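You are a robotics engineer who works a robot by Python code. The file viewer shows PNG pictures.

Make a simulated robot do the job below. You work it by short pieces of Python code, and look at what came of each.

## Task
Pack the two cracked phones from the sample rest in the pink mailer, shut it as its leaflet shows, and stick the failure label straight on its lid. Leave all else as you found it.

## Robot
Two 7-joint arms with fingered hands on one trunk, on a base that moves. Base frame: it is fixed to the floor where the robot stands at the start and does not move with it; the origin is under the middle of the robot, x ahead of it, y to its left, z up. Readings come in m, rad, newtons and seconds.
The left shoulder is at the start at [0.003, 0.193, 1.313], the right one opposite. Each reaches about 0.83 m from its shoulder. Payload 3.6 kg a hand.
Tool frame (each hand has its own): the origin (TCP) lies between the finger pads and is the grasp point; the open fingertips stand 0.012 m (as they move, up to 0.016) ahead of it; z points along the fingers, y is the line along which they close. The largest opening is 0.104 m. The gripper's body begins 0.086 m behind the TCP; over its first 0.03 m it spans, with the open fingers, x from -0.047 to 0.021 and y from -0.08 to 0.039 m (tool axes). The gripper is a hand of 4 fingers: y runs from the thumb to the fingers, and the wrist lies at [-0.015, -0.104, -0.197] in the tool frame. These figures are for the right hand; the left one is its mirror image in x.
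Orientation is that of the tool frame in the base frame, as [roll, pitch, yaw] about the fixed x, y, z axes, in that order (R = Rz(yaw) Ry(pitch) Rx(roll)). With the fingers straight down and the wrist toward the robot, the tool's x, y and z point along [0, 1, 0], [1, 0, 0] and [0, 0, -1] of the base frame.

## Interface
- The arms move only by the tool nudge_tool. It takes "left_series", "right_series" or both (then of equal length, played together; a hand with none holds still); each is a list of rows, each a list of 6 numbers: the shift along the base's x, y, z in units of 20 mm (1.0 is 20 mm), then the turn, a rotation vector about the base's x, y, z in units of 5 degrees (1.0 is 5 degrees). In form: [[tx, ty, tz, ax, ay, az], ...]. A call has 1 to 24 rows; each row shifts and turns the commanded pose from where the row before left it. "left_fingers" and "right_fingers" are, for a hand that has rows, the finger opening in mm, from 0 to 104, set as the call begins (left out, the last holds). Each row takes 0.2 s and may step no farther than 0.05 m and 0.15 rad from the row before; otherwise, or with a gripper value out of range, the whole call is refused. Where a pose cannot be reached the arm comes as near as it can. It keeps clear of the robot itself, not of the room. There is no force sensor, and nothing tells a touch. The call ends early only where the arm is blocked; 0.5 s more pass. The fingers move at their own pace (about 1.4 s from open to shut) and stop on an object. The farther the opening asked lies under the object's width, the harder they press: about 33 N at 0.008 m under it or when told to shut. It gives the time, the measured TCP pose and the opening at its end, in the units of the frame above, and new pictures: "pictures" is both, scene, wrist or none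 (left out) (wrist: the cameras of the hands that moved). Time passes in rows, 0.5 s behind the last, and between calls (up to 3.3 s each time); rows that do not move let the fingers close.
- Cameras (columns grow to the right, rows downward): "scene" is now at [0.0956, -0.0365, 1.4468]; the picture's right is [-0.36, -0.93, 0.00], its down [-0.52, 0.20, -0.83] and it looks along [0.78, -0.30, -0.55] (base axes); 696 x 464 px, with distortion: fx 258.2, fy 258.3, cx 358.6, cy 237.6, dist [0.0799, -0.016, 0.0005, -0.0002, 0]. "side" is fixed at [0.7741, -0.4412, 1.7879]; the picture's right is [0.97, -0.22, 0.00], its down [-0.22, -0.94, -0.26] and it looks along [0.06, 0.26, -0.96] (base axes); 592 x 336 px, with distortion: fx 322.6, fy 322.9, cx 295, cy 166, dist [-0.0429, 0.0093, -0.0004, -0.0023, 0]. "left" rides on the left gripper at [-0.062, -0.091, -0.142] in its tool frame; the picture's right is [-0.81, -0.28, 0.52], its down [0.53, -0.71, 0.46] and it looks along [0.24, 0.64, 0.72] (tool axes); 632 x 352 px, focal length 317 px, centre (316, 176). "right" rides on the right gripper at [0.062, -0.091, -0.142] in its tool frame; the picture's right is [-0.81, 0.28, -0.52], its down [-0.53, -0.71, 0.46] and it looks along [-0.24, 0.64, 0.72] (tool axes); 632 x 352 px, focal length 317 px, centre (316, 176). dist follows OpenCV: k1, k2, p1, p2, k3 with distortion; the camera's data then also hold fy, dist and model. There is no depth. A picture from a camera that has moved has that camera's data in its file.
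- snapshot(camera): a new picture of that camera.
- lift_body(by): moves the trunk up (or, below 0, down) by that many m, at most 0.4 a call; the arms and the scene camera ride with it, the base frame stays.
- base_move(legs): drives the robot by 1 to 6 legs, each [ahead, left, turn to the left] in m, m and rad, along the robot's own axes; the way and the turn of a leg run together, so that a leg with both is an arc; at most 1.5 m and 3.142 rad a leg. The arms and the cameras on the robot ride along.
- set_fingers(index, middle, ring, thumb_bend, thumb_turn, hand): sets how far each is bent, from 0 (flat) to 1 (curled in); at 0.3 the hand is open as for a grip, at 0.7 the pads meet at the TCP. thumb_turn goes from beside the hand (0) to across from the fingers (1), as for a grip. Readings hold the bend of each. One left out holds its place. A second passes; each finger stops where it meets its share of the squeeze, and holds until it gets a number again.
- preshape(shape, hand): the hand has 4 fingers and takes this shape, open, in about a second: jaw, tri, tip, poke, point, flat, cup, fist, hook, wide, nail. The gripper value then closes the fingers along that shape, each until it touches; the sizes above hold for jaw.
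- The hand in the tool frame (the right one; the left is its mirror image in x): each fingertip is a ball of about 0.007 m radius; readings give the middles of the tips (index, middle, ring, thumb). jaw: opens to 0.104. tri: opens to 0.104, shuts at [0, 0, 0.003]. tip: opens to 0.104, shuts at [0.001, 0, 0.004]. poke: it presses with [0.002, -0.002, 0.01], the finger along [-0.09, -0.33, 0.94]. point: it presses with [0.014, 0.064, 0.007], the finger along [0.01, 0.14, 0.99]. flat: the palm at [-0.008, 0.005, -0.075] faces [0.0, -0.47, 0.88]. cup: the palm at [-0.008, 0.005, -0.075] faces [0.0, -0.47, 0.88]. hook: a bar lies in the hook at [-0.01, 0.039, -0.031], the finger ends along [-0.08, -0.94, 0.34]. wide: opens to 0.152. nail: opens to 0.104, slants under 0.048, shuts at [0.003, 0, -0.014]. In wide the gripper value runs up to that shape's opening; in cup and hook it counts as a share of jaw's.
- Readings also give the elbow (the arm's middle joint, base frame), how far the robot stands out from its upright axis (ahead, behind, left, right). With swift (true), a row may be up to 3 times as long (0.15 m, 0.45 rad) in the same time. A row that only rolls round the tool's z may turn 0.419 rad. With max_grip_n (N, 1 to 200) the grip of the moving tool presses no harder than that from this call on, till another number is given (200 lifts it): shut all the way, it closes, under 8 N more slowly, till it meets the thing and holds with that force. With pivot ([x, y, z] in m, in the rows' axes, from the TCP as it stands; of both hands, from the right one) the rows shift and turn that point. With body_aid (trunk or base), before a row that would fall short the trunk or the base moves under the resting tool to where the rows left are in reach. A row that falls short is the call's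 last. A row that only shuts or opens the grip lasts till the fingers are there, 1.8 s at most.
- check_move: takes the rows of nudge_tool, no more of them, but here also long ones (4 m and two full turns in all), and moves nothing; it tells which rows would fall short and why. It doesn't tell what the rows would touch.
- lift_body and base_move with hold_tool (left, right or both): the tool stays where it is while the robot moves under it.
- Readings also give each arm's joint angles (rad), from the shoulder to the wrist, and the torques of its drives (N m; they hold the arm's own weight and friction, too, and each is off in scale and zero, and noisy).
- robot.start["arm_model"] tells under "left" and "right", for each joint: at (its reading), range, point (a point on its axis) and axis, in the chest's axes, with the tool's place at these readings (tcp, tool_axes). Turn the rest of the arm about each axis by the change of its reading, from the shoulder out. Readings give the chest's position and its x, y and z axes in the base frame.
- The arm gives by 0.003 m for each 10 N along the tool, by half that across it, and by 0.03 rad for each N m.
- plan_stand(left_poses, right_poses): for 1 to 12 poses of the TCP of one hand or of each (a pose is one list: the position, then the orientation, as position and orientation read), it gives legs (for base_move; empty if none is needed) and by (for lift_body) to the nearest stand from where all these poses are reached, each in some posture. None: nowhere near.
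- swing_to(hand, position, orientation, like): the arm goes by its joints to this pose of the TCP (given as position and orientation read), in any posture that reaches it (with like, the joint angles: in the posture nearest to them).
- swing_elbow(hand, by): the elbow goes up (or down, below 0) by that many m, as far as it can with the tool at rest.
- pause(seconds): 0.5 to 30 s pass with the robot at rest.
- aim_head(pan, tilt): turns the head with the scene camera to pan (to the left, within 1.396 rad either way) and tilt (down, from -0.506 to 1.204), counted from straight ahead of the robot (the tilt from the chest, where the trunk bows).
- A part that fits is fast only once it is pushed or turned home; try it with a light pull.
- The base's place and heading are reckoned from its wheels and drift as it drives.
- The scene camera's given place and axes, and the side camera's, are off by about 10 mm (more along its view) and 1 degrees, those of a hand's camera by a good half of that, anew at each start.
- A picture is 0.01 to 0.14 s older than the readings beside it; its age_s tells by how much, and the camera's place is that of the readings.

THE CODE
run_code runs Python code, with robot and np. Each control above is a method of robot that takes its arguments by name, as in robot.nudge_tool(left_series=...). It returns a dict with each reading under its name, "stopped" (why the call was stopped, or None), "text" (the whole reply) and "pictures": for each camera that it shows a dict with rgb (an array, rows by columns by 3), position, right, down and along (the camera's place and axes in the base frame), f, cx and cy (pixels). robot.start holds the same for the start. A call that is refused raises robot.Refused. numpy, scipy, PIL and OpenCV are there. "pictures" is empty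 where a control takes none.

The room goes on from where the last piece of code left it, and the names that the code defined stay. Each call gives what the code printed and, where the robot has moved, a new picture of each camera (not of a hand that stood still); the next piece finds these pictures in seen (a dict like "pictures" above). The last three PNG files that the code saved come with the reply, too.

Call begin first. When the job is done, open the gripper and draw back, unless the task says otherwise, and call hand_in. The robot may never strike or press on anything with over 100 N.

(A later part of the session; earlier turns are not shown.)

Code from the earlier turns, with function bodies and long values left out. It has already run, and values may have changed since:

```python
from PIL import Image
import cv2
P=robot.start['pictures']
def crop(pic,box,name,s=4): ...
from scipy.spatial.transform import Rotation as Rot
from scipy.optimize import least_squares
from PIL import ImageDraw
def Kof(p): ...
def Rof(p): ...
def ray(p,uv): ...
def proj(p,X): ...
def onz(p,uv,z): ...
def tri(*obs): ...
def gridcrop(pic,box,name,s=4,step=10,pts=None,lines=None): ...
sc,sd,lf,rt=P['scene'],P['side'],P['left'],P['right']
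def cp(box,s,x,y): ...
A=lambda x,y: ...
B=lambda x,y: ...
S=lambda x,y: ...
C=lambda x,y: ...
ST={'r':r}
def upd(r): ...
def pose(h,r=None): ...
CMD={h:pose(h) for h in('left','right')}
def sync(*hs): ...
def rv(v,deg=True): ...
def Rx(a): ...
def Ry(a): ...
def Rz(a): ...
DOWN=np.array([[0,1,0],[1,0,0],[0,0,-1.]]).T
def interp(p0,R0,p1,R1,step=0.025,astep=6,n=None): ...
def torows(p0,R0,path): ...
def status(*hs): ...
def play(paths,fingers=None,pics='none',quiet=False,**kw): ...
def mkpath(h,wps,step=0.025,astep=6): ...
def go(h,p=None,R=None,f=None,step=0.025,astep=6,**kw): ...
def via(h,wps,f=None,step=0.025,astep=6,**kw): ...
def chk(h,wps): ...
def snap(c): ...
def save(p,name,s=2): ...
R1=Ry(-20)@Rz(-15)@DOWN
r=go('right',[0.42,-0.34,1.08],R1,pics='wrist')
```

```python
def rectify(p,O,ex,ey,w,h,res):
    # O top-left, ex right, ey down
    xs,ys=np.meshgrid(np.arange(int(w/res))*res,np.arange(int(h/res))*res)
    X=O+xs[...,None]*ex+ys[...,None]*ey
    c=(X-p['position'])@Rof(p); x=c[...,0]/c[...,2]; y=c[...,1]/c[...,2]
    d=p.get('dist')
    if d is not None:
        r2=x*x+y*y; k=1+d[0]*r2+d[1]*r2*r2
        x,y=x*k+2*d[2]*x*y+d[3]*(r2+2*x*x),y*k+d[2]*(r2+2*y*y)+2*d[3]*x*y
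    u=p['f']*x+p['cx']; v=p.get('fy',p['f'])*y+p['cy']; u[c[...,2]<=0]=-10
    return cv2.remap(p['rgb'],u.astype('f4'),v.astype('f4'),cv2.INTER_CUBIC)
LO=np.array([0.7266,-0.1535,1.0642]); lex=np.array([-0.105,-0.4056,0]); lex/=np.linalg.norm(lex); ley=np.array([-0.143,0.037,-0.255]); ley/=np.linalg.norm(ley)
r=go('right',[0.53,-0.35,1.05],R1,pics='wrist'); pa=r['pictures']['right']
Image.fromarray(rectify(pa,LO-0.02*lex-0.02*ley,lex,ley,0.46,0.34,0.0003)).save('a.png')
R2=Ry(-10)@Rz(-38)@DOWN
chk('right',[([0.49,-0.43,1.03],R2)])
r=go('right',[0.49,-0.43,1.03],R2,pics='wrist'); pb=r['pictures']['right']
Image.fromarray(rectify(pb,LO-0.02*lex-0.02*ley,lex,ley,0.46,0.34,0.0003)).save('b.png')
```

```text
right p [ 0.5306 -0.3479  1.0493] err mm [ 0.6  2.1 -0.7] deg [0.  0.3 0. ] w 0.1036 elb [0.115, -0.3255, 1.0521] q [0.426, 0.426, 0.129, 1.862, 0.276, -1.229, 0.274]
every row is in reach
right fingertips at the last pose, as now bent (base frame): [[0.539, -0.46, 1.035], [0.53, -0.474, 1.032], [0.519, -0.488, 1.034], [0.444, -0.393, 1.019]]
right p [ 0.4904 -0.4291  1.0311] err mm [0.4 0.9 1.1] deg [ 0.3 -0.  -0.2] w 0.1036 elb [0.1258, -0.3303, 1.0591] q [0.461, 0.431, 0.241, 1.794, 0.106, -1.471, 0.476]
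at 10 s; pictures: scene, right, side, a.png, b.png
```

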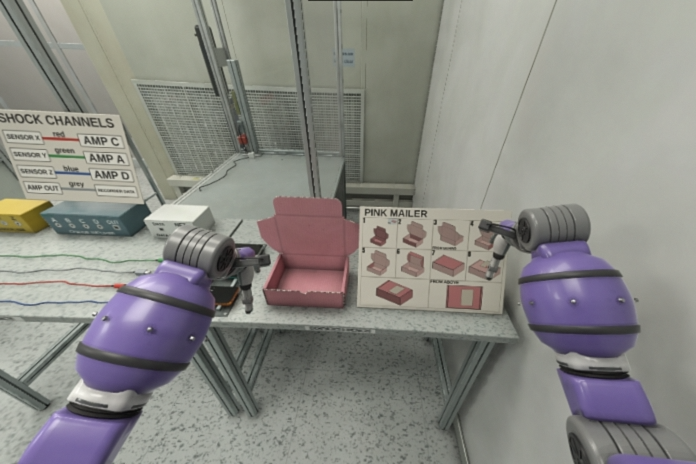

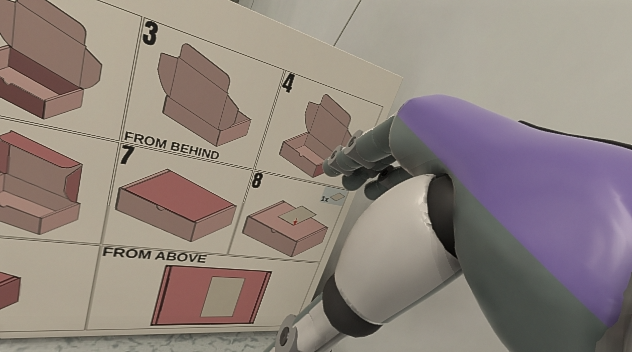

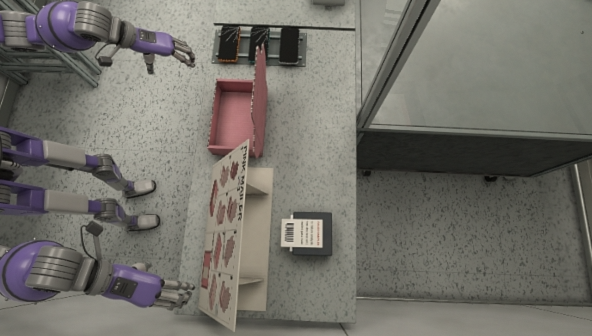

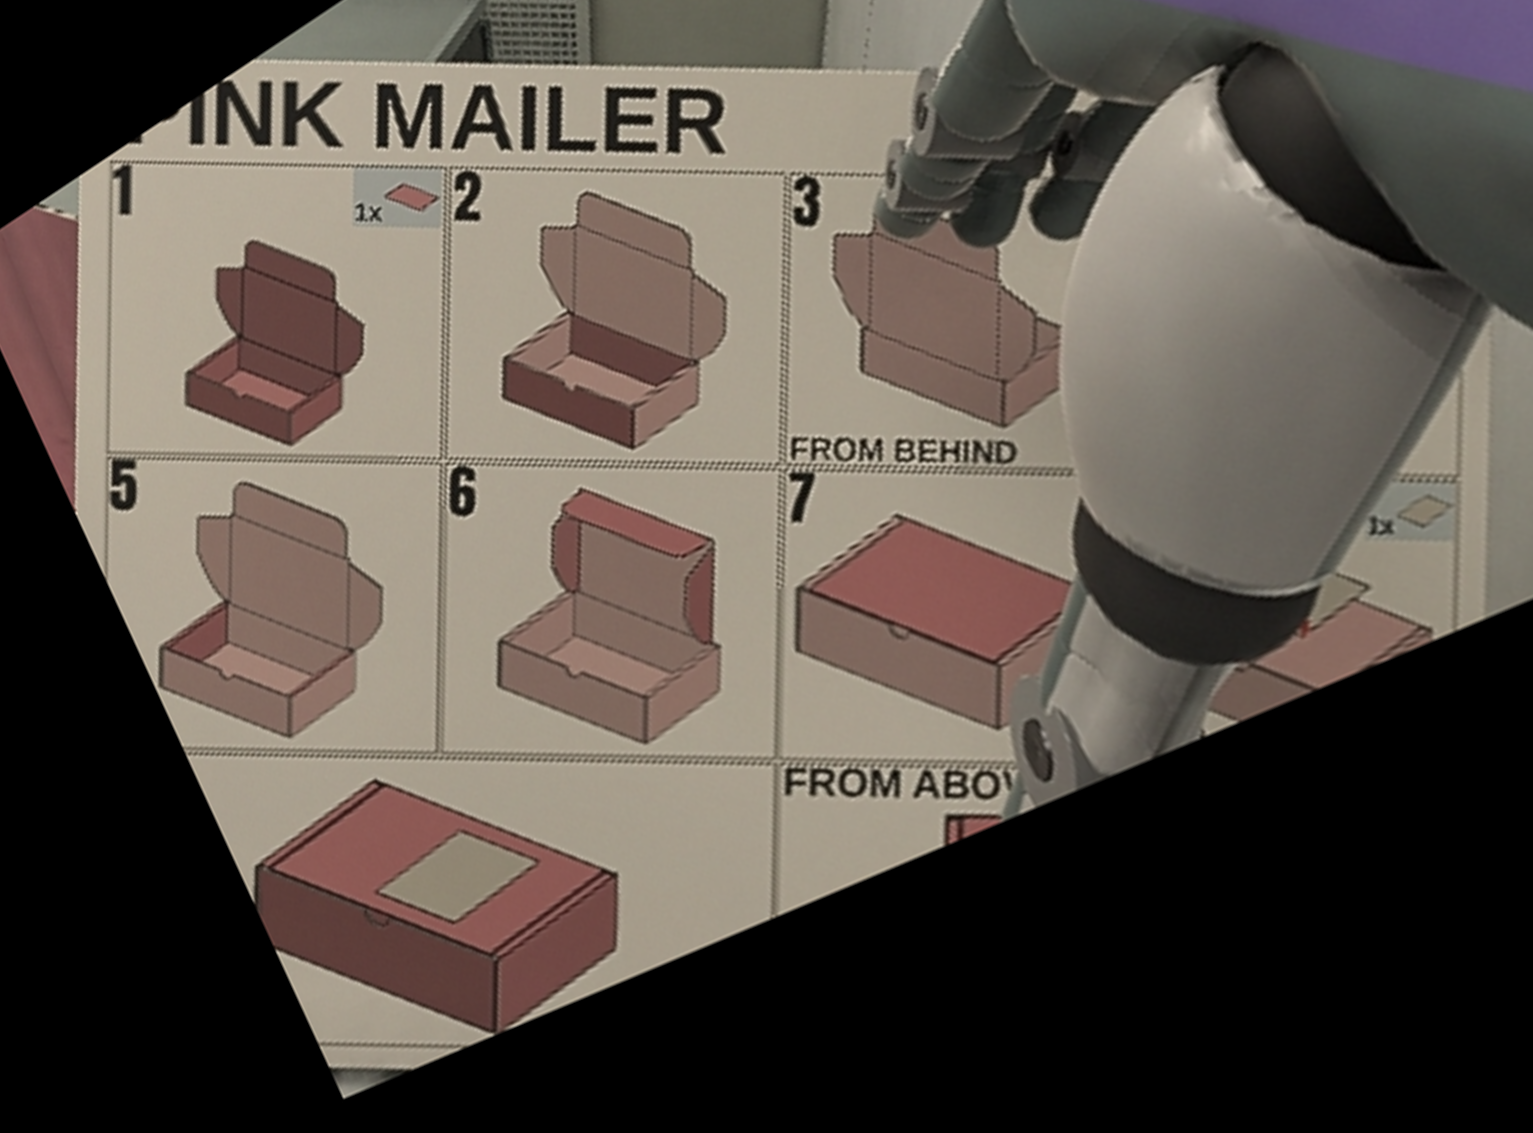

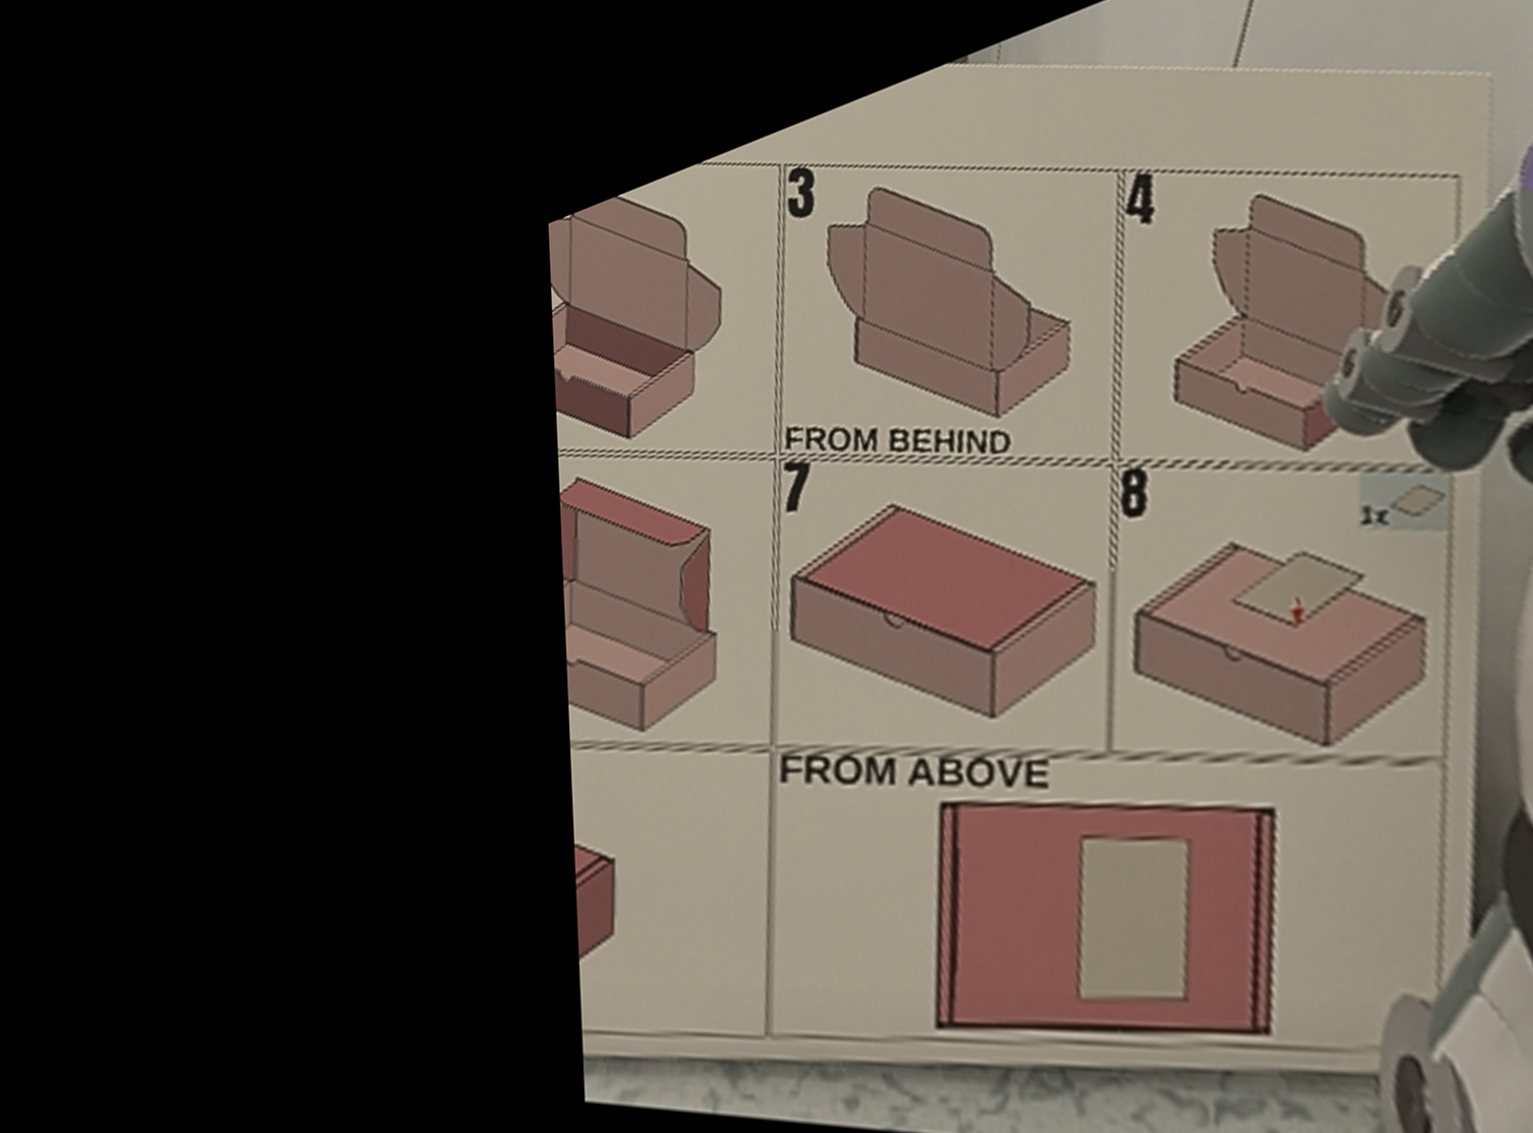

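```python
r=play({'right':mkpath('right',[([0.36,-0.25,1.08],DOWN)]),'left':mkpath('left',[([0.36,0.25,1.08],DOWN)])})
print(r['stands out'])
r=upd(robot.base_move(legs=[[0.19,0.16,-0.257]]))
print(r['text']); sync()
```

```text
right p [ 0.3597 -0.25    1.0793] err mm [-0.3  0.  -0.7] deg [-0.2 -0.   0.2] w 0.1036 elb [0.0899, -0.3496, 1.056] q [0.335, 0.524, 0.075, 2.428, 0.541, -1.922, 0.361]
left p [0.3585 0.2508 1.0799] err mm [-1.5  0.8 -0.1] deg [-0.1 -0.1  0. ] w 0.1039 elb [0.0797, 0.3947, 1.0881] q [0.323, 0.707, 0.002, 2.433, 0.649, -1.813, 0.532]
[0.436, 0.26, 0.471, 0.421]
t: 14.2
left_position: [0.6212, 0.2869, 1.0805]
left_orientation: [3.141, 0.0, 1.323]
left_grip_width: 0.1039
left_shape: jaw
left_bend: [0.3, 0.3, 0.3, 0.3, 0.97]
left_fingertips: [[-0.0063, 0.0579, 0.0026], [0.0109, 0.059, 0.0041], [0.0283, 0.0597, 0.0003], [-0.0003, -0.0591, 0.0021]]
left_joint angles: [0.325, 0.705, -0.002, 2.431, 0.649, -1.815, 0.532]
left_joint torques: [8.15, 4.71, 4.64, 3.92, -0.24, 0.7, 0.05]
left_elbow: [0.3869, 0.4974, 1.0878]
right_position: [0.5, -0.1982, 1.0803]
right_orientation: [-3.141, -0.001, 1.325]
right_grip_width: 0.1036
right_shape: jaw
right_bend: [0.3, 0.3, 0.3, 0.3, 0.97]
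right_fingertips: [[0.0059, 0.058, 0.0034], [-0.0105, 0.0593, 0.0033], [-0.028, 0.0596, 0.0], [-0.0003, -0.0584, 0.0019]]
right_joint angles: [0.337, 0.522, 0.075, 2.426, 0.541, -1.923, 0.361]
right_joint torques: [7.14, 5.49, 2.52, 3.47, -0.21, 0.8, -0.11]
right_elbow: [0.212, -0.2257, 1.0548]
trunk travel left (down, up): [-0.536, 0.001]
robot x, y, heading: [0.2091, 0.1341, -0.247]
stands out: [0.436, 0.26, 0.47, 0.421]
chest position: [0.1962, 0.1359, 1.315]
chest axes: [[0.9623, -0.2439, -0.1204], [0.2457, 0.9693, 0.0004], [0.1166, -0.03, 0.9927]]
head pan, tilt: [-0.199, 0.649]
at 14 s; pictures: scene, right, left, side
```

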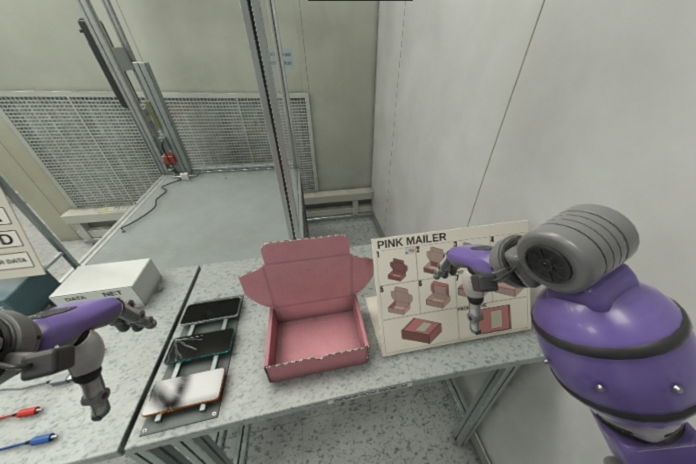

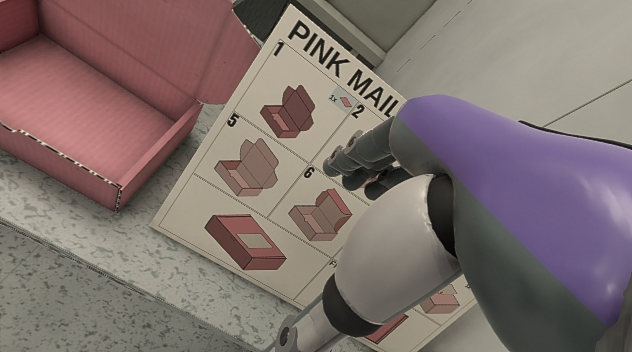

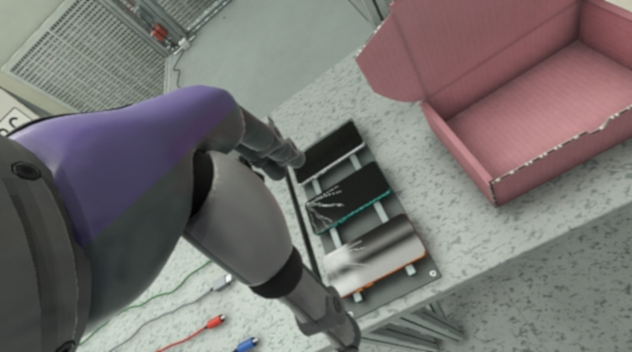

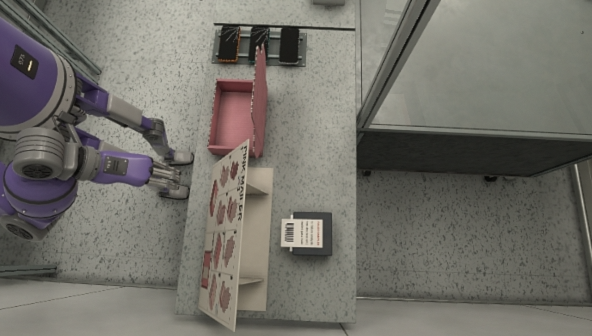

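```python
TH=np.radians(-15); WB=Rot.from_rotvec([0,0,TH]).as_matrix()  # bench axes in base
def pose(h,r=None):
    r=r or ST['r']
    return WB.T@np.array(r[h+'_position'],float),WB.T@Rot.from_euler('xyz',r[h+'_orientation']).as_matrix()
def torows(p0,R0,path):
    rows=[]
    for p,R in path:
        rows.append([float(x) for x in list(WB@(p-p0)/0.02)+list(WB@np.degrees(Rot.from_matrix(R@R0.T).as_rotvec())/5)]); p0,R0=p,R
    return rows
def status(*hs):
    r=ST['r']
    for h in hs or ('left','right'):
        p,R=pose(h); e=np.degrees(Rot.from_matrix(R@CMD[h][1].T).as_rotvec())
        print(h,'p',p,'err mm',np.round((p-CMD[h][0])*1000,1),'deg',np.round(e,1),'w',r[h+'_grip_width'],'elb',np.round(WB.T@r[h+'_elbow'],3),'q',np.round(r[h+'_joint angles'],2))
CORR={}  # cam -> 6-vector in the camera's own axes
def raw(p,c):
    q=dict(p); q['cam']=c
    for k in('position','right','down','along'): q[k]=WB.T@np.array(p[k],float)
    U,_,Vt=np.linalg.svd(Rof(q)); q['R0']=U@Vt; q['p0']=q['position'].copy()
    return q
def corr(q,x=None):
    x=CORR.get(q['cam'],np.zeros(6)) if x is None else x
    q=dict(q); R=q['R0']@Rot.from_rotvec(x[3:]).as_matrix()
    q['position']=q['p0']+q['R0']@x[:3]; q['right'],q['down'],q['along']=R.T
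    return q
def fix(p,c): return corr(raw(p,c))
def snap(c): return fix(robot.snapshot(camera=c)['pictures'][c],c)
sync(); status()
CAL=[]
r=upd(robot.aim_head(pan=0,tilt=0.85)); CAL.append(snap('scene')); CAL.append(snap('side'))
LP=[([0.55,0.42,1.05],DOWN),([0.60,0.50,0.98],Rz(15)@DOWN),([0.62,0.40,0.98],Rz(-25)@DOWN),([0.62,0.48,0.97],Rz(-50)@Ry(10)@DOWN),([0.56,0.30,1.02],Ry(15)@DOWN),([0.58,0.40,1.0],Rx(-20)@Ry(-15)@DOWN)]
RP=[([0.52,-0.02,1.05],DOWN),([0.54,0.02,1.0],Rz(20)@DOWN),([0.56,0.05,1.02],Rz(45)@Ry(10)@DOWN),([0.56,0.12,1.02],Rz(30)@Rx(15)@DOWN),([0.52,0.0,1.04],Ry(15)@Rz(10)@DOWN),([0.52,-0.04,1.04],Rz(15)@Ry(-15)@DOWN)]
for a,b in zip(LP,RP):
    r=play({'left':mkpath('left',[a]),'right':mkpath('right',[b])})
    if r['stopped']: break
    upd(robot.pause(seconds=0.5))
    CAL.append(snap('left')); CAL.append(snap('right'))
def montage(ps,name,cols=3):
    ims=[p['rgb'] for p in ps]; H=max(i.shape[0] for i in ims); W=max(i.shape[1] for i in ims)
    M=np.zeros((H*((len(ims)+cols-1)//cols),W*cols,3),'u1')
    for k,i in enumerate(ims): M[k//cols*H:k//cols*H+i.shape[0],k%cols*W:k%cols*W+i.shape[1]]=i
    Image.fromarray(M).save(name)
montage(CAL[2::2],'a.png',2); montage(CAL[3::2],'b.png',2)
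```

```text
left p [0.5258 0.4379 1.0805] err mm [0. 0. 0.] deg [0. 0. 0.] w 0.1039 elb [0.245 0.581 1.088] q [ 0.32  0.7  -0.    2.43  0.65 -1.82  0.53]
right p [ 0.5343 -0.062   1.0803] err mm [0. 0. 0.] deg [0. 0. 0.] w 0.1036 elb [ 0.263 -0.163  1.055] q [ 0.34  0.52  0.08  2.43  0.54 -1.92  0.36]
left p [0.5505 0.4202 1.049 ] err mm [ 0.5  0.2 -1. ] deg [ 0.1  0.1 -0.1] w 0.1039 elb [0.252 0.565 1.074] q [ 0.34  0.66 -0.12  2.34  0.54 -1.73  0.52]
right p [ 0.5201 -0.0185  1.0489] err mm [ 0.1  1.5 -1.1] deg [-0.1 -0.  -0.2] w 0.1036 elb [ 0.249 -0.173  1.054] q [ 0.28  0.57 -0.14  2.49  0.42 -1.85  0.56]
left p [0.6013 0.5005 0.9787] err mm [ 1.3  0.5 -1.3] deg [-0.2 -0.1  0.1] w 0.1039 elb [0.239 0.561 1.066] q [ 0.28  0.63 -0.08  2.02  0.38 -1.48  0.54]
right p [0.5422 0.0197 0.9977] err mm [ 2.2 -0.3 -2.3] deg [-0.  -0.2 -0.2] w 0.1036 elb [ 0.24  -0.175  1.053] q [ 0.25  0.59 -0.24  2.32  0.53 -1.54  0.28]
left p [0.6221 0.4018 0.9797] err mm [ 2.1  1.8 -0.3] deg [ 0.   0.  -0.1] w 0.1039 elb [0.279 0.56  1.082] q [ 0.46  0.65 -0.28  1.91  0.76 -1.33  0.01]
right p [0.5605 0.0508 1.0191] err mm [ 0.5  0.8 -0.9] deg [-0.2 -0.4  0.1] w 0.1036 elb [ 0.326 -0.163  1.084] q [ 0.6   0.56 -0.41  2.08  0.85 -1.7  -0.03]
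left p [0.6219 0.4819 0.969 ] err mm [ 1.9  1.9 -1. ] deg [ 0.1  0.1 -0.1] w 0.1039 elb [0.309 0.591 1.126] q [ 0.64  0.77 -0.35  1.56  1.14 -1.45 -0.62]
right p [0.5605 0.1204 1.0184] err mm [ 0.5  0.4 -1.6] deg [ 0.  -0.1 -0.1] w 0.1036 elb [ 0.3   -0.12   1.047] q [ 0.46  0.4  -0.34  2.13  0.75 -1.55  0.26]
left p [0.563  0.3019 1.0184] err mm [ 3.   1.9 -1.6] deg [-0.1 -0.  -0.2] w 0.1039 elb [0.347 0.5   1.087] q [ 0.7   0.45 -0.6   2.08  0.52 -1.94  0.77]
right p [0.5212 0.0013 1.0398] err mm [ 1.2  1.3 -0.2] deg [0.  0.3 0. ] w 0.1036 elb [ 0.303 -0.206  1.103] q [ 0.54  0.73 -0.36  2.28  0.82 -1.84  0.64]
left p [0.5821 0.4005 1.0001] err mm [2.1 0.5 0.1] deg [-0.2 -0.2 -0.4] w 0.1039 elb [0.173 0.592 1.084] q [ 0.01  0.76 -0.09  2.22  0.55 -0.94  0.71]
right p [ 0.5212 -0.0382  1.0393] err mm [ 1.2  1.8 -0.7] deg [-0.1  0.1  0.1] w 0.1036 elb [ 0.156 -0.264  1.128] q [-0.18  0.94  0.06  2.51  0.56 -1.07  0.52]
at 28 s; pictures: scene, right, left, side, a.png, b.png
```

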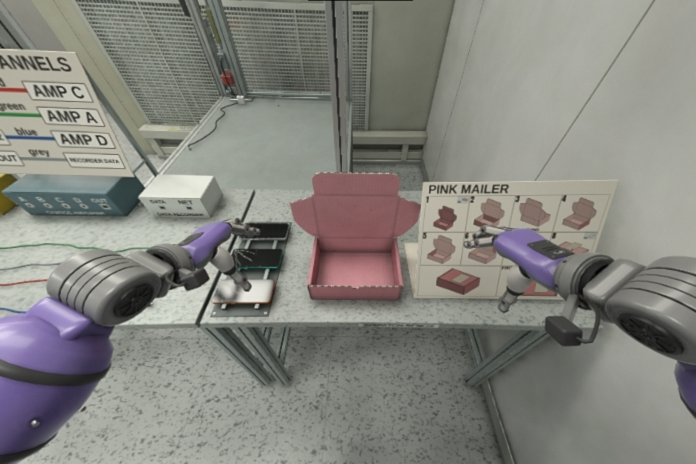

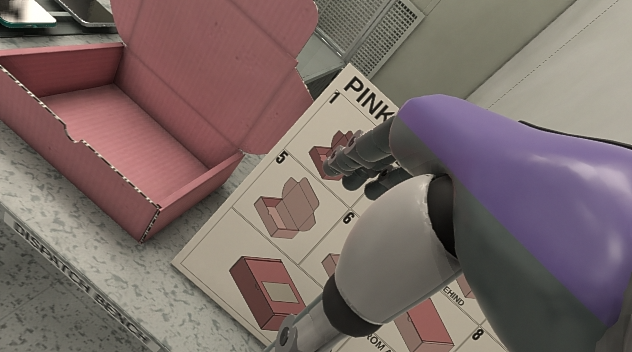

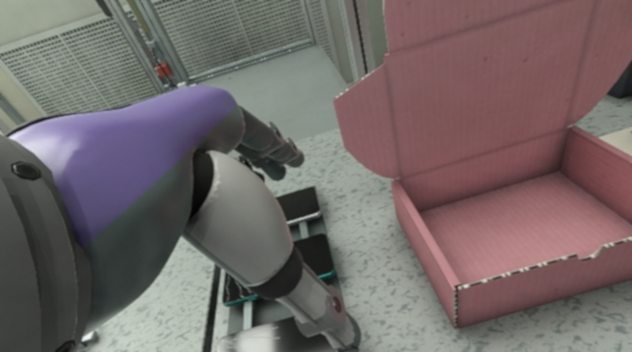

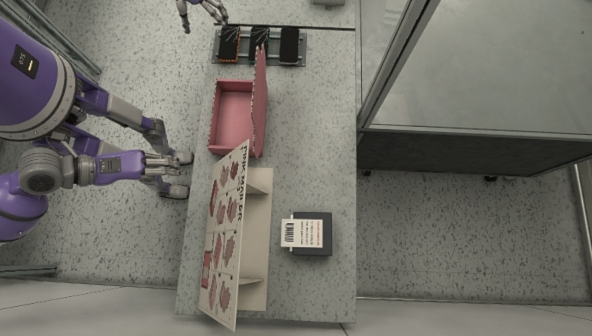

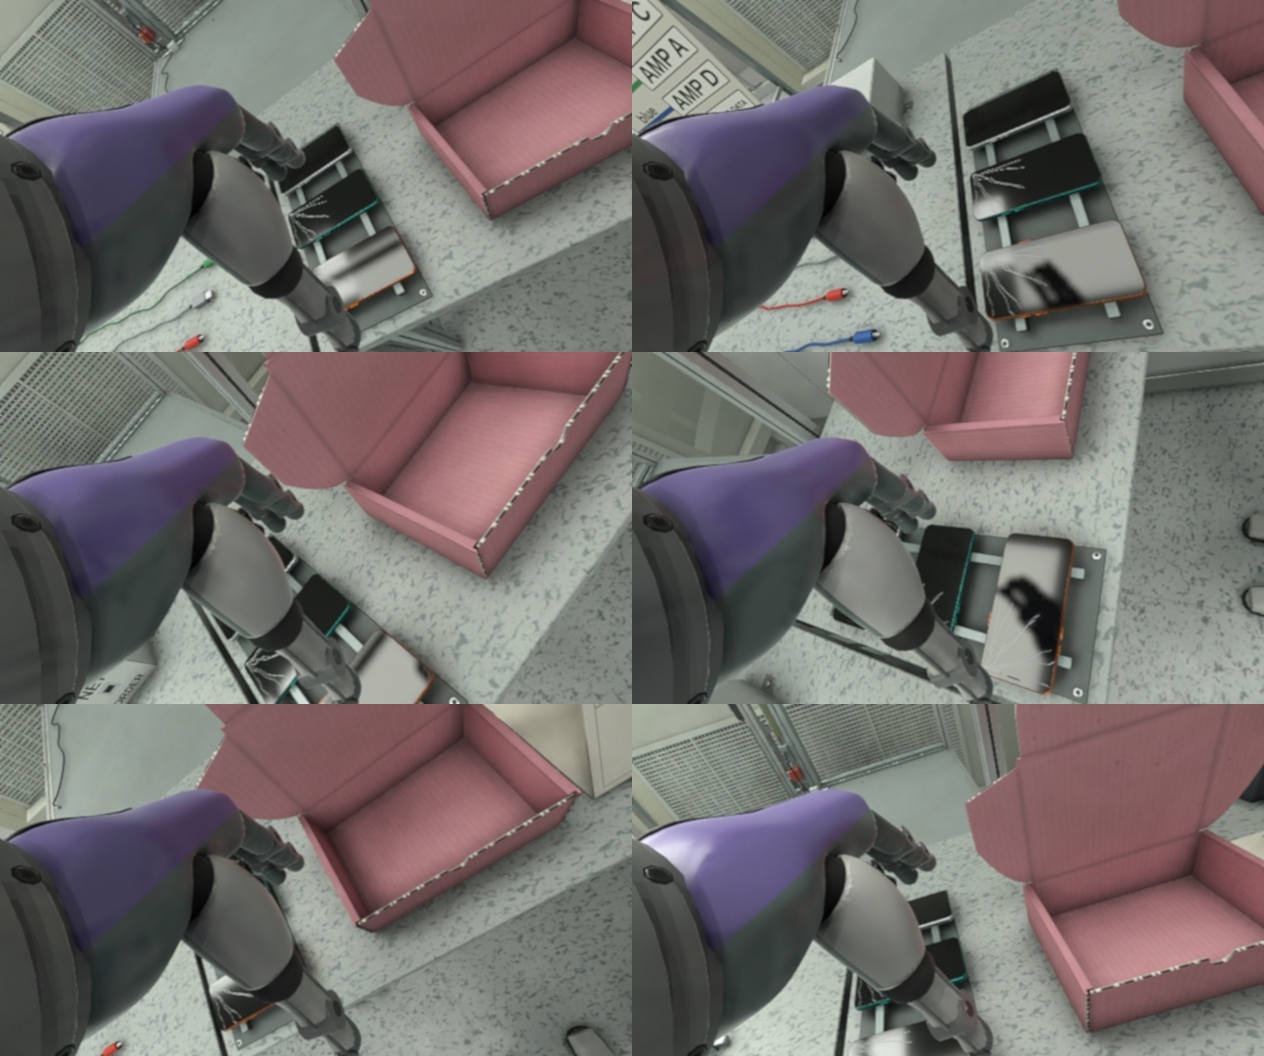

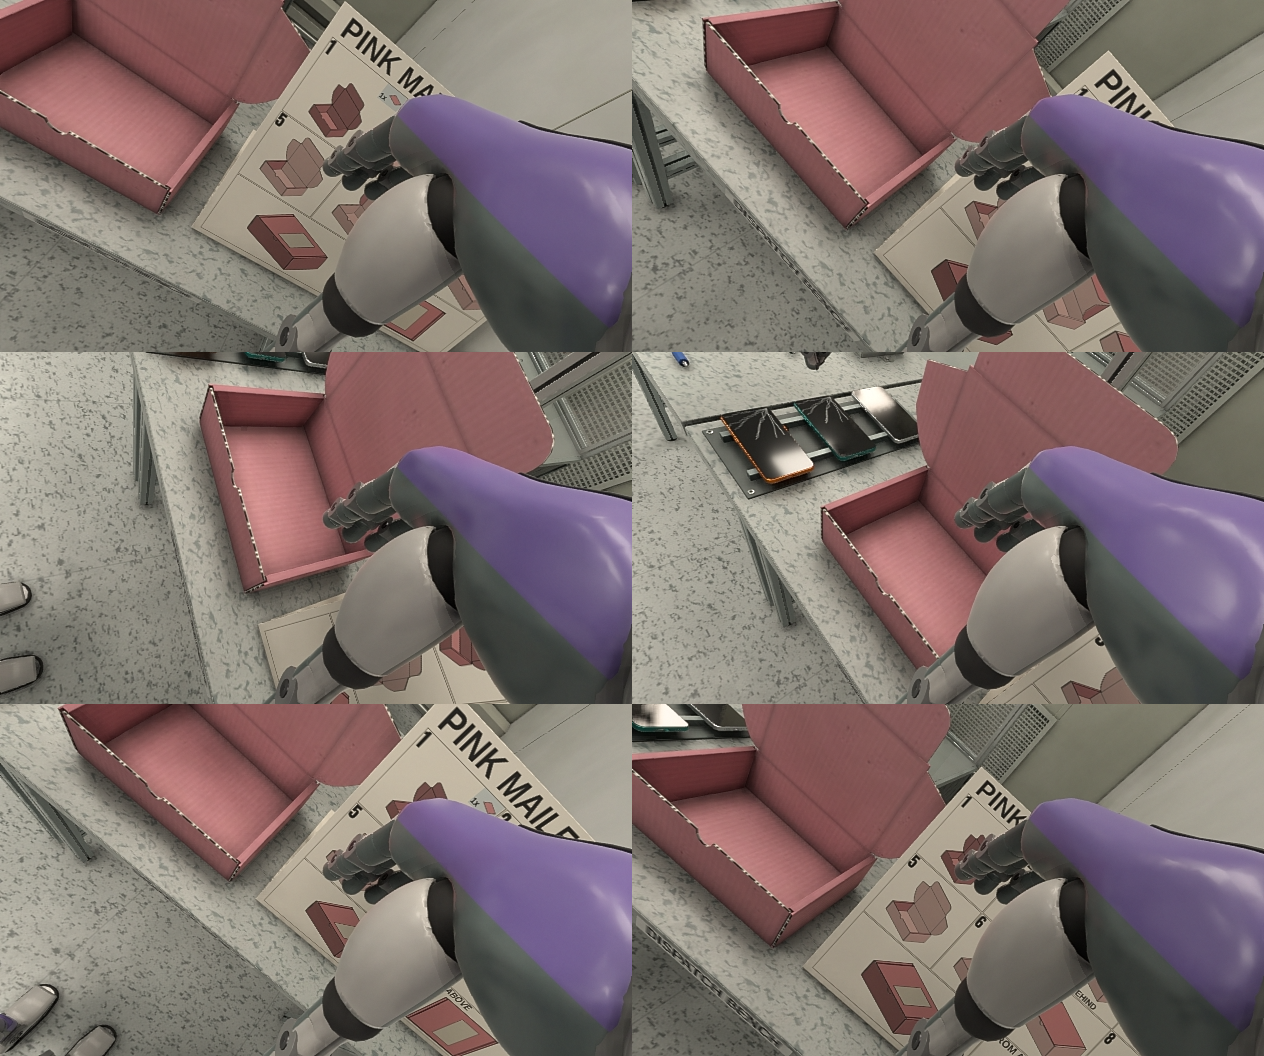

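```python
def handmask(c,shape):
    m=np.full(shape[:2],255,'u1')
    if c=='left': cv2.fillPoly(m,[np.array([[0,110],[190,75],[250,90],[315,150],[305,190],[315,260],[375,352],[280,352],[185,250],[90,340],[90,352],[0,352]])],0)
    if c=='right': cv2.fillPoly(m,[np.array([[632,115],[430,85],[385,100],[315,160],[325,200],[315,270],[255,352],[345,352],[455,290],[490,352],[632,352]])],0)
    return m
def topview(p,z,u0,u1,v0,v1,res):
    # image: right = -v, down = -u
    return rectify(p,np.array([u1,v1,z]),np.array([0,-1.,0]),np.array([-1.,0,0]),v1-v0,u1-u0,res)
def planematches(ps,z,reg,res,win=20,srch=22,thr=0.72,stride=24):
    u0,u1,v0,v1=reg; T=[];M=[]
    for p in ps:
        g=cv2.cvtColor(topview(p,z,*reg,res),cv2.COLOR_RGB2GRAY).astype('f4')
        q=dict(p); rgb=p['rgb'].astype(int); sat=(rgb.max(2)-rgb.min(2)>32)|(rgb.max(2)<55)
        m=handmask(p['cam'],p['rgb'].shape); m[cv2.dilate(sat.astype('u1'),np.ones((3,3)))>0]=0; q['rgb']=m
        M.append(topview(q,z,*reg,res)>250); g=cv2.GaussianBlur(g,(0,0),1.2); T.append(g-cv2.GaussianBlur(g,(0,0),7))
    out=[]; H,W=T[0].shape
    for i in range(len(ps)):
      for j in range(i+1,len(ps)):
        for y in range(win+srch,H-win-srch,stride):
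          for x in range(win+srch,W-win-srch,stride):
            if not M[i][y-win:y+win,x-win:x+win].all() or not M[j][y,x]: continue
            t=T[i][y-win:y+win+1,x-win:x+win+1]
            c=cv2.matchTemplate(T[j][y-win-srch:y+win+srch+1,x-win-srch:x+win+srch+1],t,cv2.TM_CCOEFF_NORMED)
            _,mx,_,(a,b)=cv2.minMaxLoc(c)
            if mx<thr or a in(0,2*srch) or b in(0,2*srch): continue
            c2=c.copy(); c2[max(0,b-5):b+6,max(0,a-5):a+6]=0
            if c2.max()>mx-0.2: continue
            da=(c[b,a-1]-c[b,a+1])/(2*(c[b,a-1]-2*mx+c[b,a+1])); db=(c[b-1,a]-c[b+1,a])/(2*(c[b-1,a]-2*mx+c[b+1,a]))
            X=lambda x,y:np.array([u1-y*res,v1-x*res,z])
            out.append((i,j,proj(ps[i],X(x,y))[0],proj(ps[j],X(x+a+da-srch,y+b+db-srch))[0]))
    return out
ZT=0.81
mt=planematches(CAL,ZT,(0.50,1.05,-0.15,0.75),0.001,win=16,srch=22,stride=16,thr=0.65)
mf=planematches(CAL,0.0,(0.1,1.3,-0.45,1.0),0.004,win=16,srch=16,stride=16,thr=0.65)
from collections import Counter
print(len(mt),len(mf)); print(Counter((a,b) for a,b,_,_ in mt)); print(Counter((a,b) for a,b,_,_ in mf))
```

```text
3302 365
Counter({(1, 4): 148, (0, 1): 127, (2, 4): 109, (0, 4): 105, (0, 9): 96, (1, 9): 89, (0, 2): 85, (1, 2): 85, (4, 12): 85, (1, 12): 81, (6, 8): 76, (2, 6): 73, (4, 6): 68, (2, 12): 66, (9, 10): 66, (0, 11): 64, (0, 6): 61, (0, 7): 58, (0, 10): 57, (6, 9): 56, (0, 8): 54, (2, 8): 54, (7, 11): 50, (6, 12): 49, (8, 9): 49, (0, 5): 48, (1, 6): 47, (4, 8): 47, (5, 11): 47, (5, 7): 46, (0, 3): 45, (2, 10): 42, (7, 10): 42, (6, 10): 41, (0, 12): 40, (8, 10): 40, (3, 11): 38, (7, 9): 37, (9, 12): 36, (4, 9): 35, (2, 9): 34, (5, 10): 34, (3, 5): 30, (5, 13): 30, (8, 12): 30, (10, 11): 30, (11, 13): 30, (0, 13): 29, (1, 10): 29, (1, 8): 28, (3, 7): 28, (3, 13): 28, (9, 11): 28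, (5, 9): 27, (7, 8): 27, (7, 13): 26, (2, 7): 25, (6, 7): 23, (1, 11): 20, (6, 11): 19, (1, 3): 18, (2, 11): 17, (5, 6): 17, (2, 5): 16, (4, 10): 16, (8, 11): 16, (3, 10): 15, (5, 8): 15, (10, 13): 14, (1, 5): 11, (1, 7): 11, (1, 13): 8, (3, 9): 8, (4, 7): 6, (9, 13): 6, (10, 12): 6, (5, 12): 2, (4, 5): 1, (6, 13): 1, (12, 13): 1})
Counter({(7, 11): 51, (0, 7): 37, (0, 11): 33, (4, 6): 22, (7, 9): 22, (7, 8): 21, (8, 11): 21, (0, 8): 20, (0, 9): 17, (0, 10): 17, (8, 10): 17, (10, 11): 17, (7, 10): 16, (3, 5): 14, (0, 5): 12, (0, 2): 3, (0, 3): 3, (5, 11): 3, (9, 11): 3, (2, 3): 2, (2, 5): 2, (2, 7): 2, (2, 11): 2, (5, 7): 2, (3, 8): 1, (4, 8): 1, (5, 9): 1, (6, 10): 1, (8, 9): 1, (9, 10): 1})
at 28 s; pictures: none, as the robot has not moved
```

```python
def normxy(p,uv):
    d=p.get('dist'); d=np.zeros(5) if d is None else np.array(d,float)
    x=cv2.undistortPoints(np.array(uv,float).reshape(-1,1,2),Kof(p),d)[:,0]
    return np.c_[x,np.ones(len(x))]
def pack(ms,ps):
    G={}
    for i,j,a,b in ms: G.setdefault((i,j),[]).append((a,b))
    return {k:(normxy(ps[k[0]],[a for a,b in v]),normxy(ps[k[1]],[b for a,b in v])) for k,v in G.items()}
GT,GF=pack(mt,CAL),pack(mf,CAL)
cams=['scene','side','left','right']; N=len(CAL)
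def res(x,full=False):
    C={c:x[6*k:6*k+6] for k,c in enumerate(cams)}; zt=x[24]; D=x[26:].reshape(N,6)
    ps=[corr(p,C[p['cam']]+D[k]) for k,p in enumerate(CAL)]; Rs=[Rof(p) for p in ps]; out=[]
    for G,z,w in((GT,zt,1),(GF,x[25],1)):
        for (i,j),(a,b) in G.items():
            va=a@Rs[i].T; vb=b@Rs[j].T
            ta=(z-ps[i]['position'][2])/va[:,2]; tb=(z-ps[j]['position'][2])/vb[:,2]
            e=(ps[i]['position']+va*ta[:,None]-ps[j]['position']-vb*tb[:,None])[:,:2]
            out.append((e/np.hypot(ta,tb)[:,None]*300/0.6*w/np.sqrt(max(1,len(a)/15))).ravel())
    pr=[C['scene']/np.array([.01]*3+[.017]*3),C['side']/np.array([.03]*3+[.03]*3),C['left']/np.array([.005]*3+[.01]*3),C['right']/np.array([.005]*3+[.01]*3),(D/np.array([.0005]*3+[.0015]*3)).ravel(),[x[25]/0.005]]
    if full: return np.concatenate(out)
    return np.concatenate(out+pr)
x0=np.zeros(26+6*N); x0[24]=0.81
s=least_squares(res,x0,loss='soft_l1',x_scale=0.01)
x=s.x; print('zt',x[24],x[25]); 
for k,c in enumerate(cams): print(c,x[6*k:6*k+3]*1000,np.degrees(x[6*k+3:6*k+6]))
print(np.median(abs(res(x,True))),np.median(abs(res(x0,True))))
print(np.round(x[26:].reshape(N,6)*[1000,1000,1000,57.3,57.3,57.3],2))
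cov=np.linalg.inv(s.jac.T@s.jac); print(np.sqrt(np.diag(cov))[:26]*1000)
```

```text
zt 0.7999968962814241 0.004818823003173731
scene [-3.6416 -0.5107  0.234 ] [-0.0168  0.9758  0.1845]
side [ 6.5609 -5.4963  2.0023] [-0.0901 -0.0984 -0.4331]
left [ 1.1157  3.0604 -9.2487] [0.0604 0.5907 0.312 ]
right [ 0.1675 -4.6293  3.9648] [-0.2813  0.3167 -0.8195]
0.07424570264570352 1.36551167603715
[[-0.01 -0.    0.   -0.    0.01  0.  ]
 [ 0.   -0.    0.   -0.   -0.   -0.  ]
 [-0.23  0.87 -0.19 -0.03 -0.06  0.06]
 [-0.24  0.32 -0.87  0.11  0.1   0.07]
 [ 6.8   1.34  0.61  0.15 -0.86 -0.02]
 [ 0.67 -0.33  0.4  -0.02 -0.13  0.  ]
 [-2.21 -1.34 -0.93 -0.03  0.44 -0.06]
 [-0.6   0.04  0.23 -0.03 -0.01 -0.01]
 [-0.04  0.29  0.52  0.    0.04 -0.06]
 [ 0.08  0.14 -0.04 -0.04  0.   -0.03]
 [ 0.23 -0.72  0.23  0.01  0.04  0.05]
 [-0.17 -0.26 -0.2   0.04 -0.06 -0.04]
 [ 0.04 -0.28 -0.6  -0.03 -0.02  0.04]
 [ 0.34  0.02  0.18 -0.03  0.1   0.01]]
[1.3315 1.2546 1.6675 1.9187 2.3107 2.2784 4.1654 3.0366 3.0041 2.9955 3.6326 2.6936 0.8264 0.9718 1.2356 1.4772 1.5592 1.8975 0.9466 1.0271 1.178  1.5492
 1.5249 1.8972 1.5838 4.5078]
at 28 s; pictures: none, as the robot has not moved
```

```python
for k,c in enumerate(cams): CORR[c]=x[6*k:6*k+6].copy()
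CAL=[corr(p) for p in CAL]
mt=planematches(CAL,0.80,(0.50,1.05,-0.15,0.58),0.001,win=14,srch=12,stride=14,thr=0.65)
mt=[m for m in mt if onz(CAL[m[0]],m[2],0.8)[1]<0.51 and not(onz(CAL[m[0]],m[2],0.8)[1]>0.385 and onz(CAL[m[0]],m[2],0.8)[0]<0.91)]
GT=pack(mt,CAL); print(len(mt))
s=least_squares(res,x,loss='soft_l1',x_scale=0.01)
x=s.x; print('zt',x[24],x[25]); 
for k,c in enumerate(cams): print(c,x[6*k:6*k+3]*1000,np.degrees(x[6*k+3:6*k+6])); CORR[c]=x[6*k:6*k+6].copy()
print(np.round(x[26:].reshape(N,6)*[1000,1000,1000,57.3,57.3,57.3],2))
CAL=[corr(p) for p in CAL]
def tips(h,r=None):
    r=r or ST['r']; p,R=pose(h,r); return p+np.array(r[h+'_fingertips'])@R.T
gridcrop(CAL[-2],(220,110,380,352),'a.png',4,pts=tips('left'))
gridcrop(CAL[-1],(260,110,420,352),'b.png',4,pts=tips('right'))
```

```text
4416
zt 0.801004831234188 0.012582641440406928
scene [-1.4912 -0.1937 -1.5312] [-0.0552  0.7383  0.1958]
side [-3.8256 -0.6482  3.6621] [ 0.2603  0.316  -0.4683]
left [  1.3909   3.1472 -11.2745] [-0.0741  0.4965  0.3099]
right [ 0.3537 -3.8593  3.5131] [-0.1858  0.0908 -0.7407]
[[-0.   -0.   -0.   -0.    0.    0.  ]
 [-0.   -0.    0.    0.    0.   -0.  ]
 [-0.29  1.24 -0.4  -0.05 -0.09  0.05]
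 [-0.11  0.55 -0.63  0.05  0.09  0.05]
 [17.21 -0.49 -3.33  0.24 -2.73  1.02]
 [ 0.54 -0.3   0.28 -0.02 -0.13  0.03]
 [-7.85  0.39  2.42  0.03  1.51 -0.44]
 [-1.05 -0.05  0.13  0.04  0.03 -0.01]
 [ 0.23  0.2   0.77  0.01  0.25 -0.16]
 [ 0.06 -0.06 -0.11 -0.07 -0.02  0.01]
 [ 0.26 -0.48  0.32 -0.07  0.04  0.06]
 [-0.15 -0.05 -0.04  0.   -0.08 -0.1 ]
 [-0.19 -0.26 -0.75 -0.03 -0.05 -0.01]
 [ 0.35  0.02  0.21 -0.01  0.09 -0.01]]
at 28 s; pictures: a.png, b.png
```

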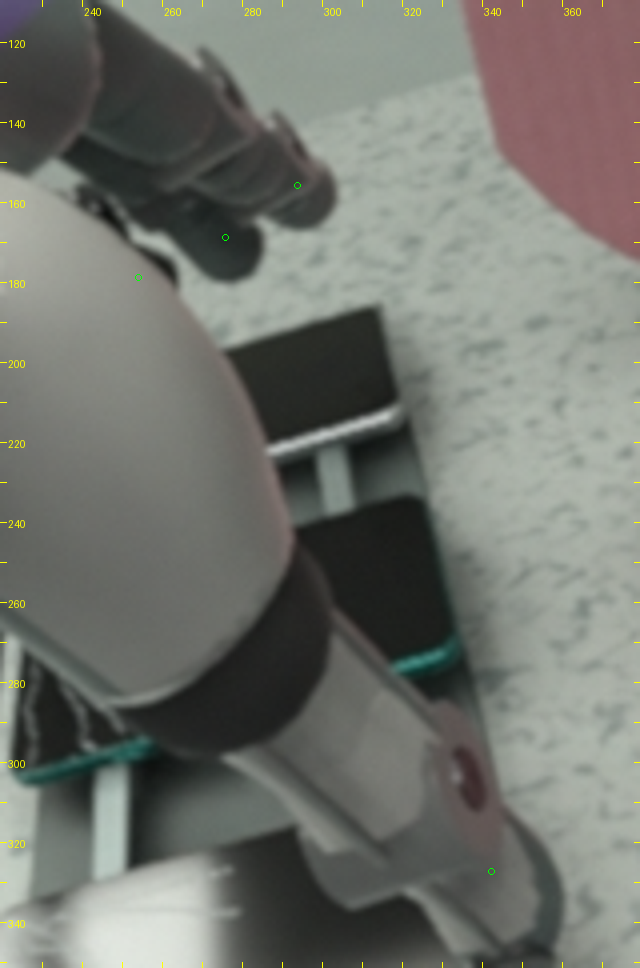

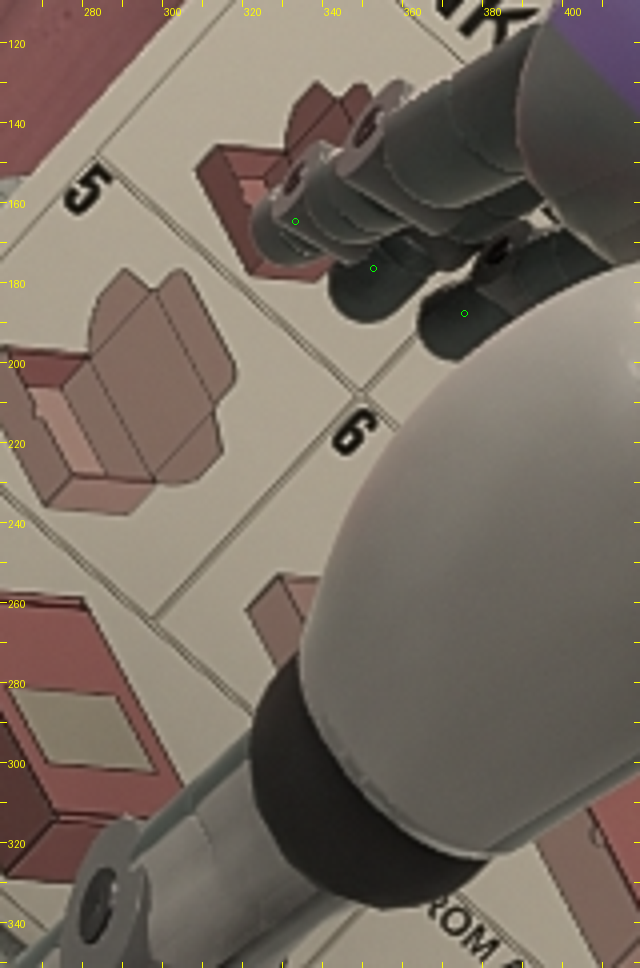

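```python
def res2(x,full=False):
    C={c:x[6*k:6*k+6] for k,c in enumerate(cams)}; zt=x[24]; D=x[38:].reshape(N,6); I={c:x[26+3*k:29+3*k] for k,c in enumerate(cams)}
    ps=[corr(p,C[p['cam']]+D[k]) for k,p in enumerate(CAL)]; Rs=[Rof(p) for p in ps]; out=[]; keys=[]
    def adj(a,c):
        a=a.copy(); r2=(a[:,:2]**2).sum(1); a[:,:2]*=(1+I[c][0]+I[c][1]*r2)[:,None]; return a
    for G,z,w in((GT,zt,1),(GF,x[25],1)):
        for (i,j),(a,b) in G.items():
            va=adj(a,ps[i]['cam'])@Rs[i].T; vb=adj(b,ps[j]['cam'])@Rs[j].T
            ta=(z-ps[i]['position'][2])/va[:,2]; tb=(z-ps[j]['position'][2])/vb[:,2]
            e=(ps[i]['position']+va*ta[:,None]-ps[j]['position']-vb*tb[:,None])[:,:2]
            e=e/np.hypot(ta,tb)[:,None]*300
            if full: out.append(e); keys.append((z,i,j)); continue
            e=e/0.4; e=e/(1+(e**2).sum(1)[:,None])**0.4
            out.append((e/np.sqrt(max(1,len(a)/15))).ravel())
    pr=[C['scene']/np.array([.01]*3+[.017]*3),C['side']/np.array([.03]*3+[.03]*3),C['left']/np.array([.005]*3+[.01]*3),C['right']/np.array([.005]*3+[.01]*3),(D/np.array([.0005]*3+[.0015]*3)).ravel(),[x[25]/0.005],x[26:38]/0.02]
    if full: return dict(zip(keys,out))
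    return np.concatenate(out+pr)
x2=np.zeros(38+6*N); x2[:26]=x[:26]
s=least_squares(res2,x2,x_scale=0.01); x2=s.x
print('zt',x2[24:26],x2[26:38].reshape(4,3))
for k,c in enumerate(cams): print(c,x2[6*k:6*k+3]*1000,np.degrees(x2[6*k+3:6*k+6]))
print(np.round(x2[38:].reshape(N,6)*[1000,1000,1000,57.3,57.3,57.3],2))
E=res2(x2,True)
for k,e in E.items():
    if np.median(np.linalg.norm(e,axis=1))>0.6: print(k,len(e),np.median(e,0),np.median(np.linalg.norm(e,axis=1)))
```

```text
zt [0.8004 0.0014] [[-0.0005 -0.002   0.    ]
 [-0.0083 -0.0059  0.    ]
 [-0.0008  0.0007  0.    ]
 [-0.0017  0.0016  0.    ]]
scene [-4.8367 -2.3276  0.4902] [-0.1226  1.0419  0.2307]
side [ 7.6492 -3.243  -4.9788] [ 0.0651 -0.1664 -0.3473]
left [ 0.5522  2.7166 -9.0177] [0.0714 0.6313 0.3664]
right [-0.3005 -6.2074  4.0282] [-0.4052  0.3383 -0.7902]
[[-0.01 -0.01  0.   -0.    0.01  0.  ]
 [ 0.   -0.   -0.    0.   -0.   -0.  ]
 [-0.3   0.77  0.07 -0.01 -0.06  0.1 ]
 [ 0.12 -0.24 -0.02 -0.02 -0.04  0.06]
 [ 0.07 -0.01  0.12 -0.   -0.02 -0.01]
 [ 0.19 -0.27 -0.04 -0.01 -0.02  0.  ]
 [ 0.43 -0.45 -0.62  0.05  0.05 -0.09]
 [-0.14  0.14  0.05 -0.01 -0.01 -0.02]
 [-0.24  0.23  0.43 -0.05  0.02 -0.04]
 [ 0.22  0.26 -0.05 -0.03  0.04 -0.01]
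 [ 0.14 -0.46  0.26  0.01  0.01  0.04]
 [-0.65 -0.07 -0.32  0.06 -0.03 -0.01]
 [-0.09 -0.05 -0.36  0.01  0.02  0.01]
 [ 0.26  0.12  0.42 -0.    0.08 -0.04]]
(np.float64(0.0014202423286423169), 3, 5) 14 [-6.3714  2.398 ] 6.754689853910372
(np.float64(0.0014202423286423169), 3, 8) 1 [-1.8179 -9.6211] 9.791337402608347
(np.float64(0.0014202423286423169), 4, 6) 22 [ -7.5585 -12.5411] 14.497314131824186
(np.float64(0.0014202423286423169), 4, 8) 1 [  1.8319 -14.1586] 14.276633806933466
at 28 s; pictures: none, as the robot has not moved
```

```python
for k,c in enumerate(cams): CORR[c]=x2[6*k:6*k+6].copy()
CAL=[corr(p) for p in CAL]; ZT=0.8004
def topgrid(p,z,reg,name,res=0.0003,step=0.01,lines=None):
    u0,u1,v0,v1=reg; im=Image.fromarray(topview(p,z,*reg,res)); d=ImageDraw.Draw(im)
    for k in range(int(np.ceil(u0/step)),int(u1/step)+1):
        y=(u1-k*step)/res; d.line([0,y,8,y],fill=(255,255,0)); 
        if k%2==0: d.text((10,y-5),'%.2f'%(k*step),fill=(255,255,0))
    for k in range(int(np.ceil(v0/step)),int(v1/step)+1):
        xx=(v1-k*step)/res; d.line([xx,0,xx,8],fill=(255,255,0)); 
        if k%2==0: d.text((xx-10,10),'%.2f'%(k*step),fill=(255,255,0))
    for L in lines or []: d.line([((v1-q[1])/res,(u1-q[0])/res) for q in L],fill=(0,255,255))
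    if name: im.save(name)
    return im
def hcat(ims,name):
    W=sum(i.width for i in ims); H=max(i.height for i in ims); M=Image.new('RGB',(W,H)); x_=0
    for i in ims: M.paste(i,(x_,0)); x_+=i.width
    M.save(name)
reg=(0.55,0.90,0.36,0.56)
hcat([topgrid(CAL[k],0.825,reg,None,0.0004) for k in(4,8,9)],'a.png')
gridcrop(CAL[4],(320,50,550,352),'b.png',4)
```

```text
at 28 s; pictures: a.png, b.png
```

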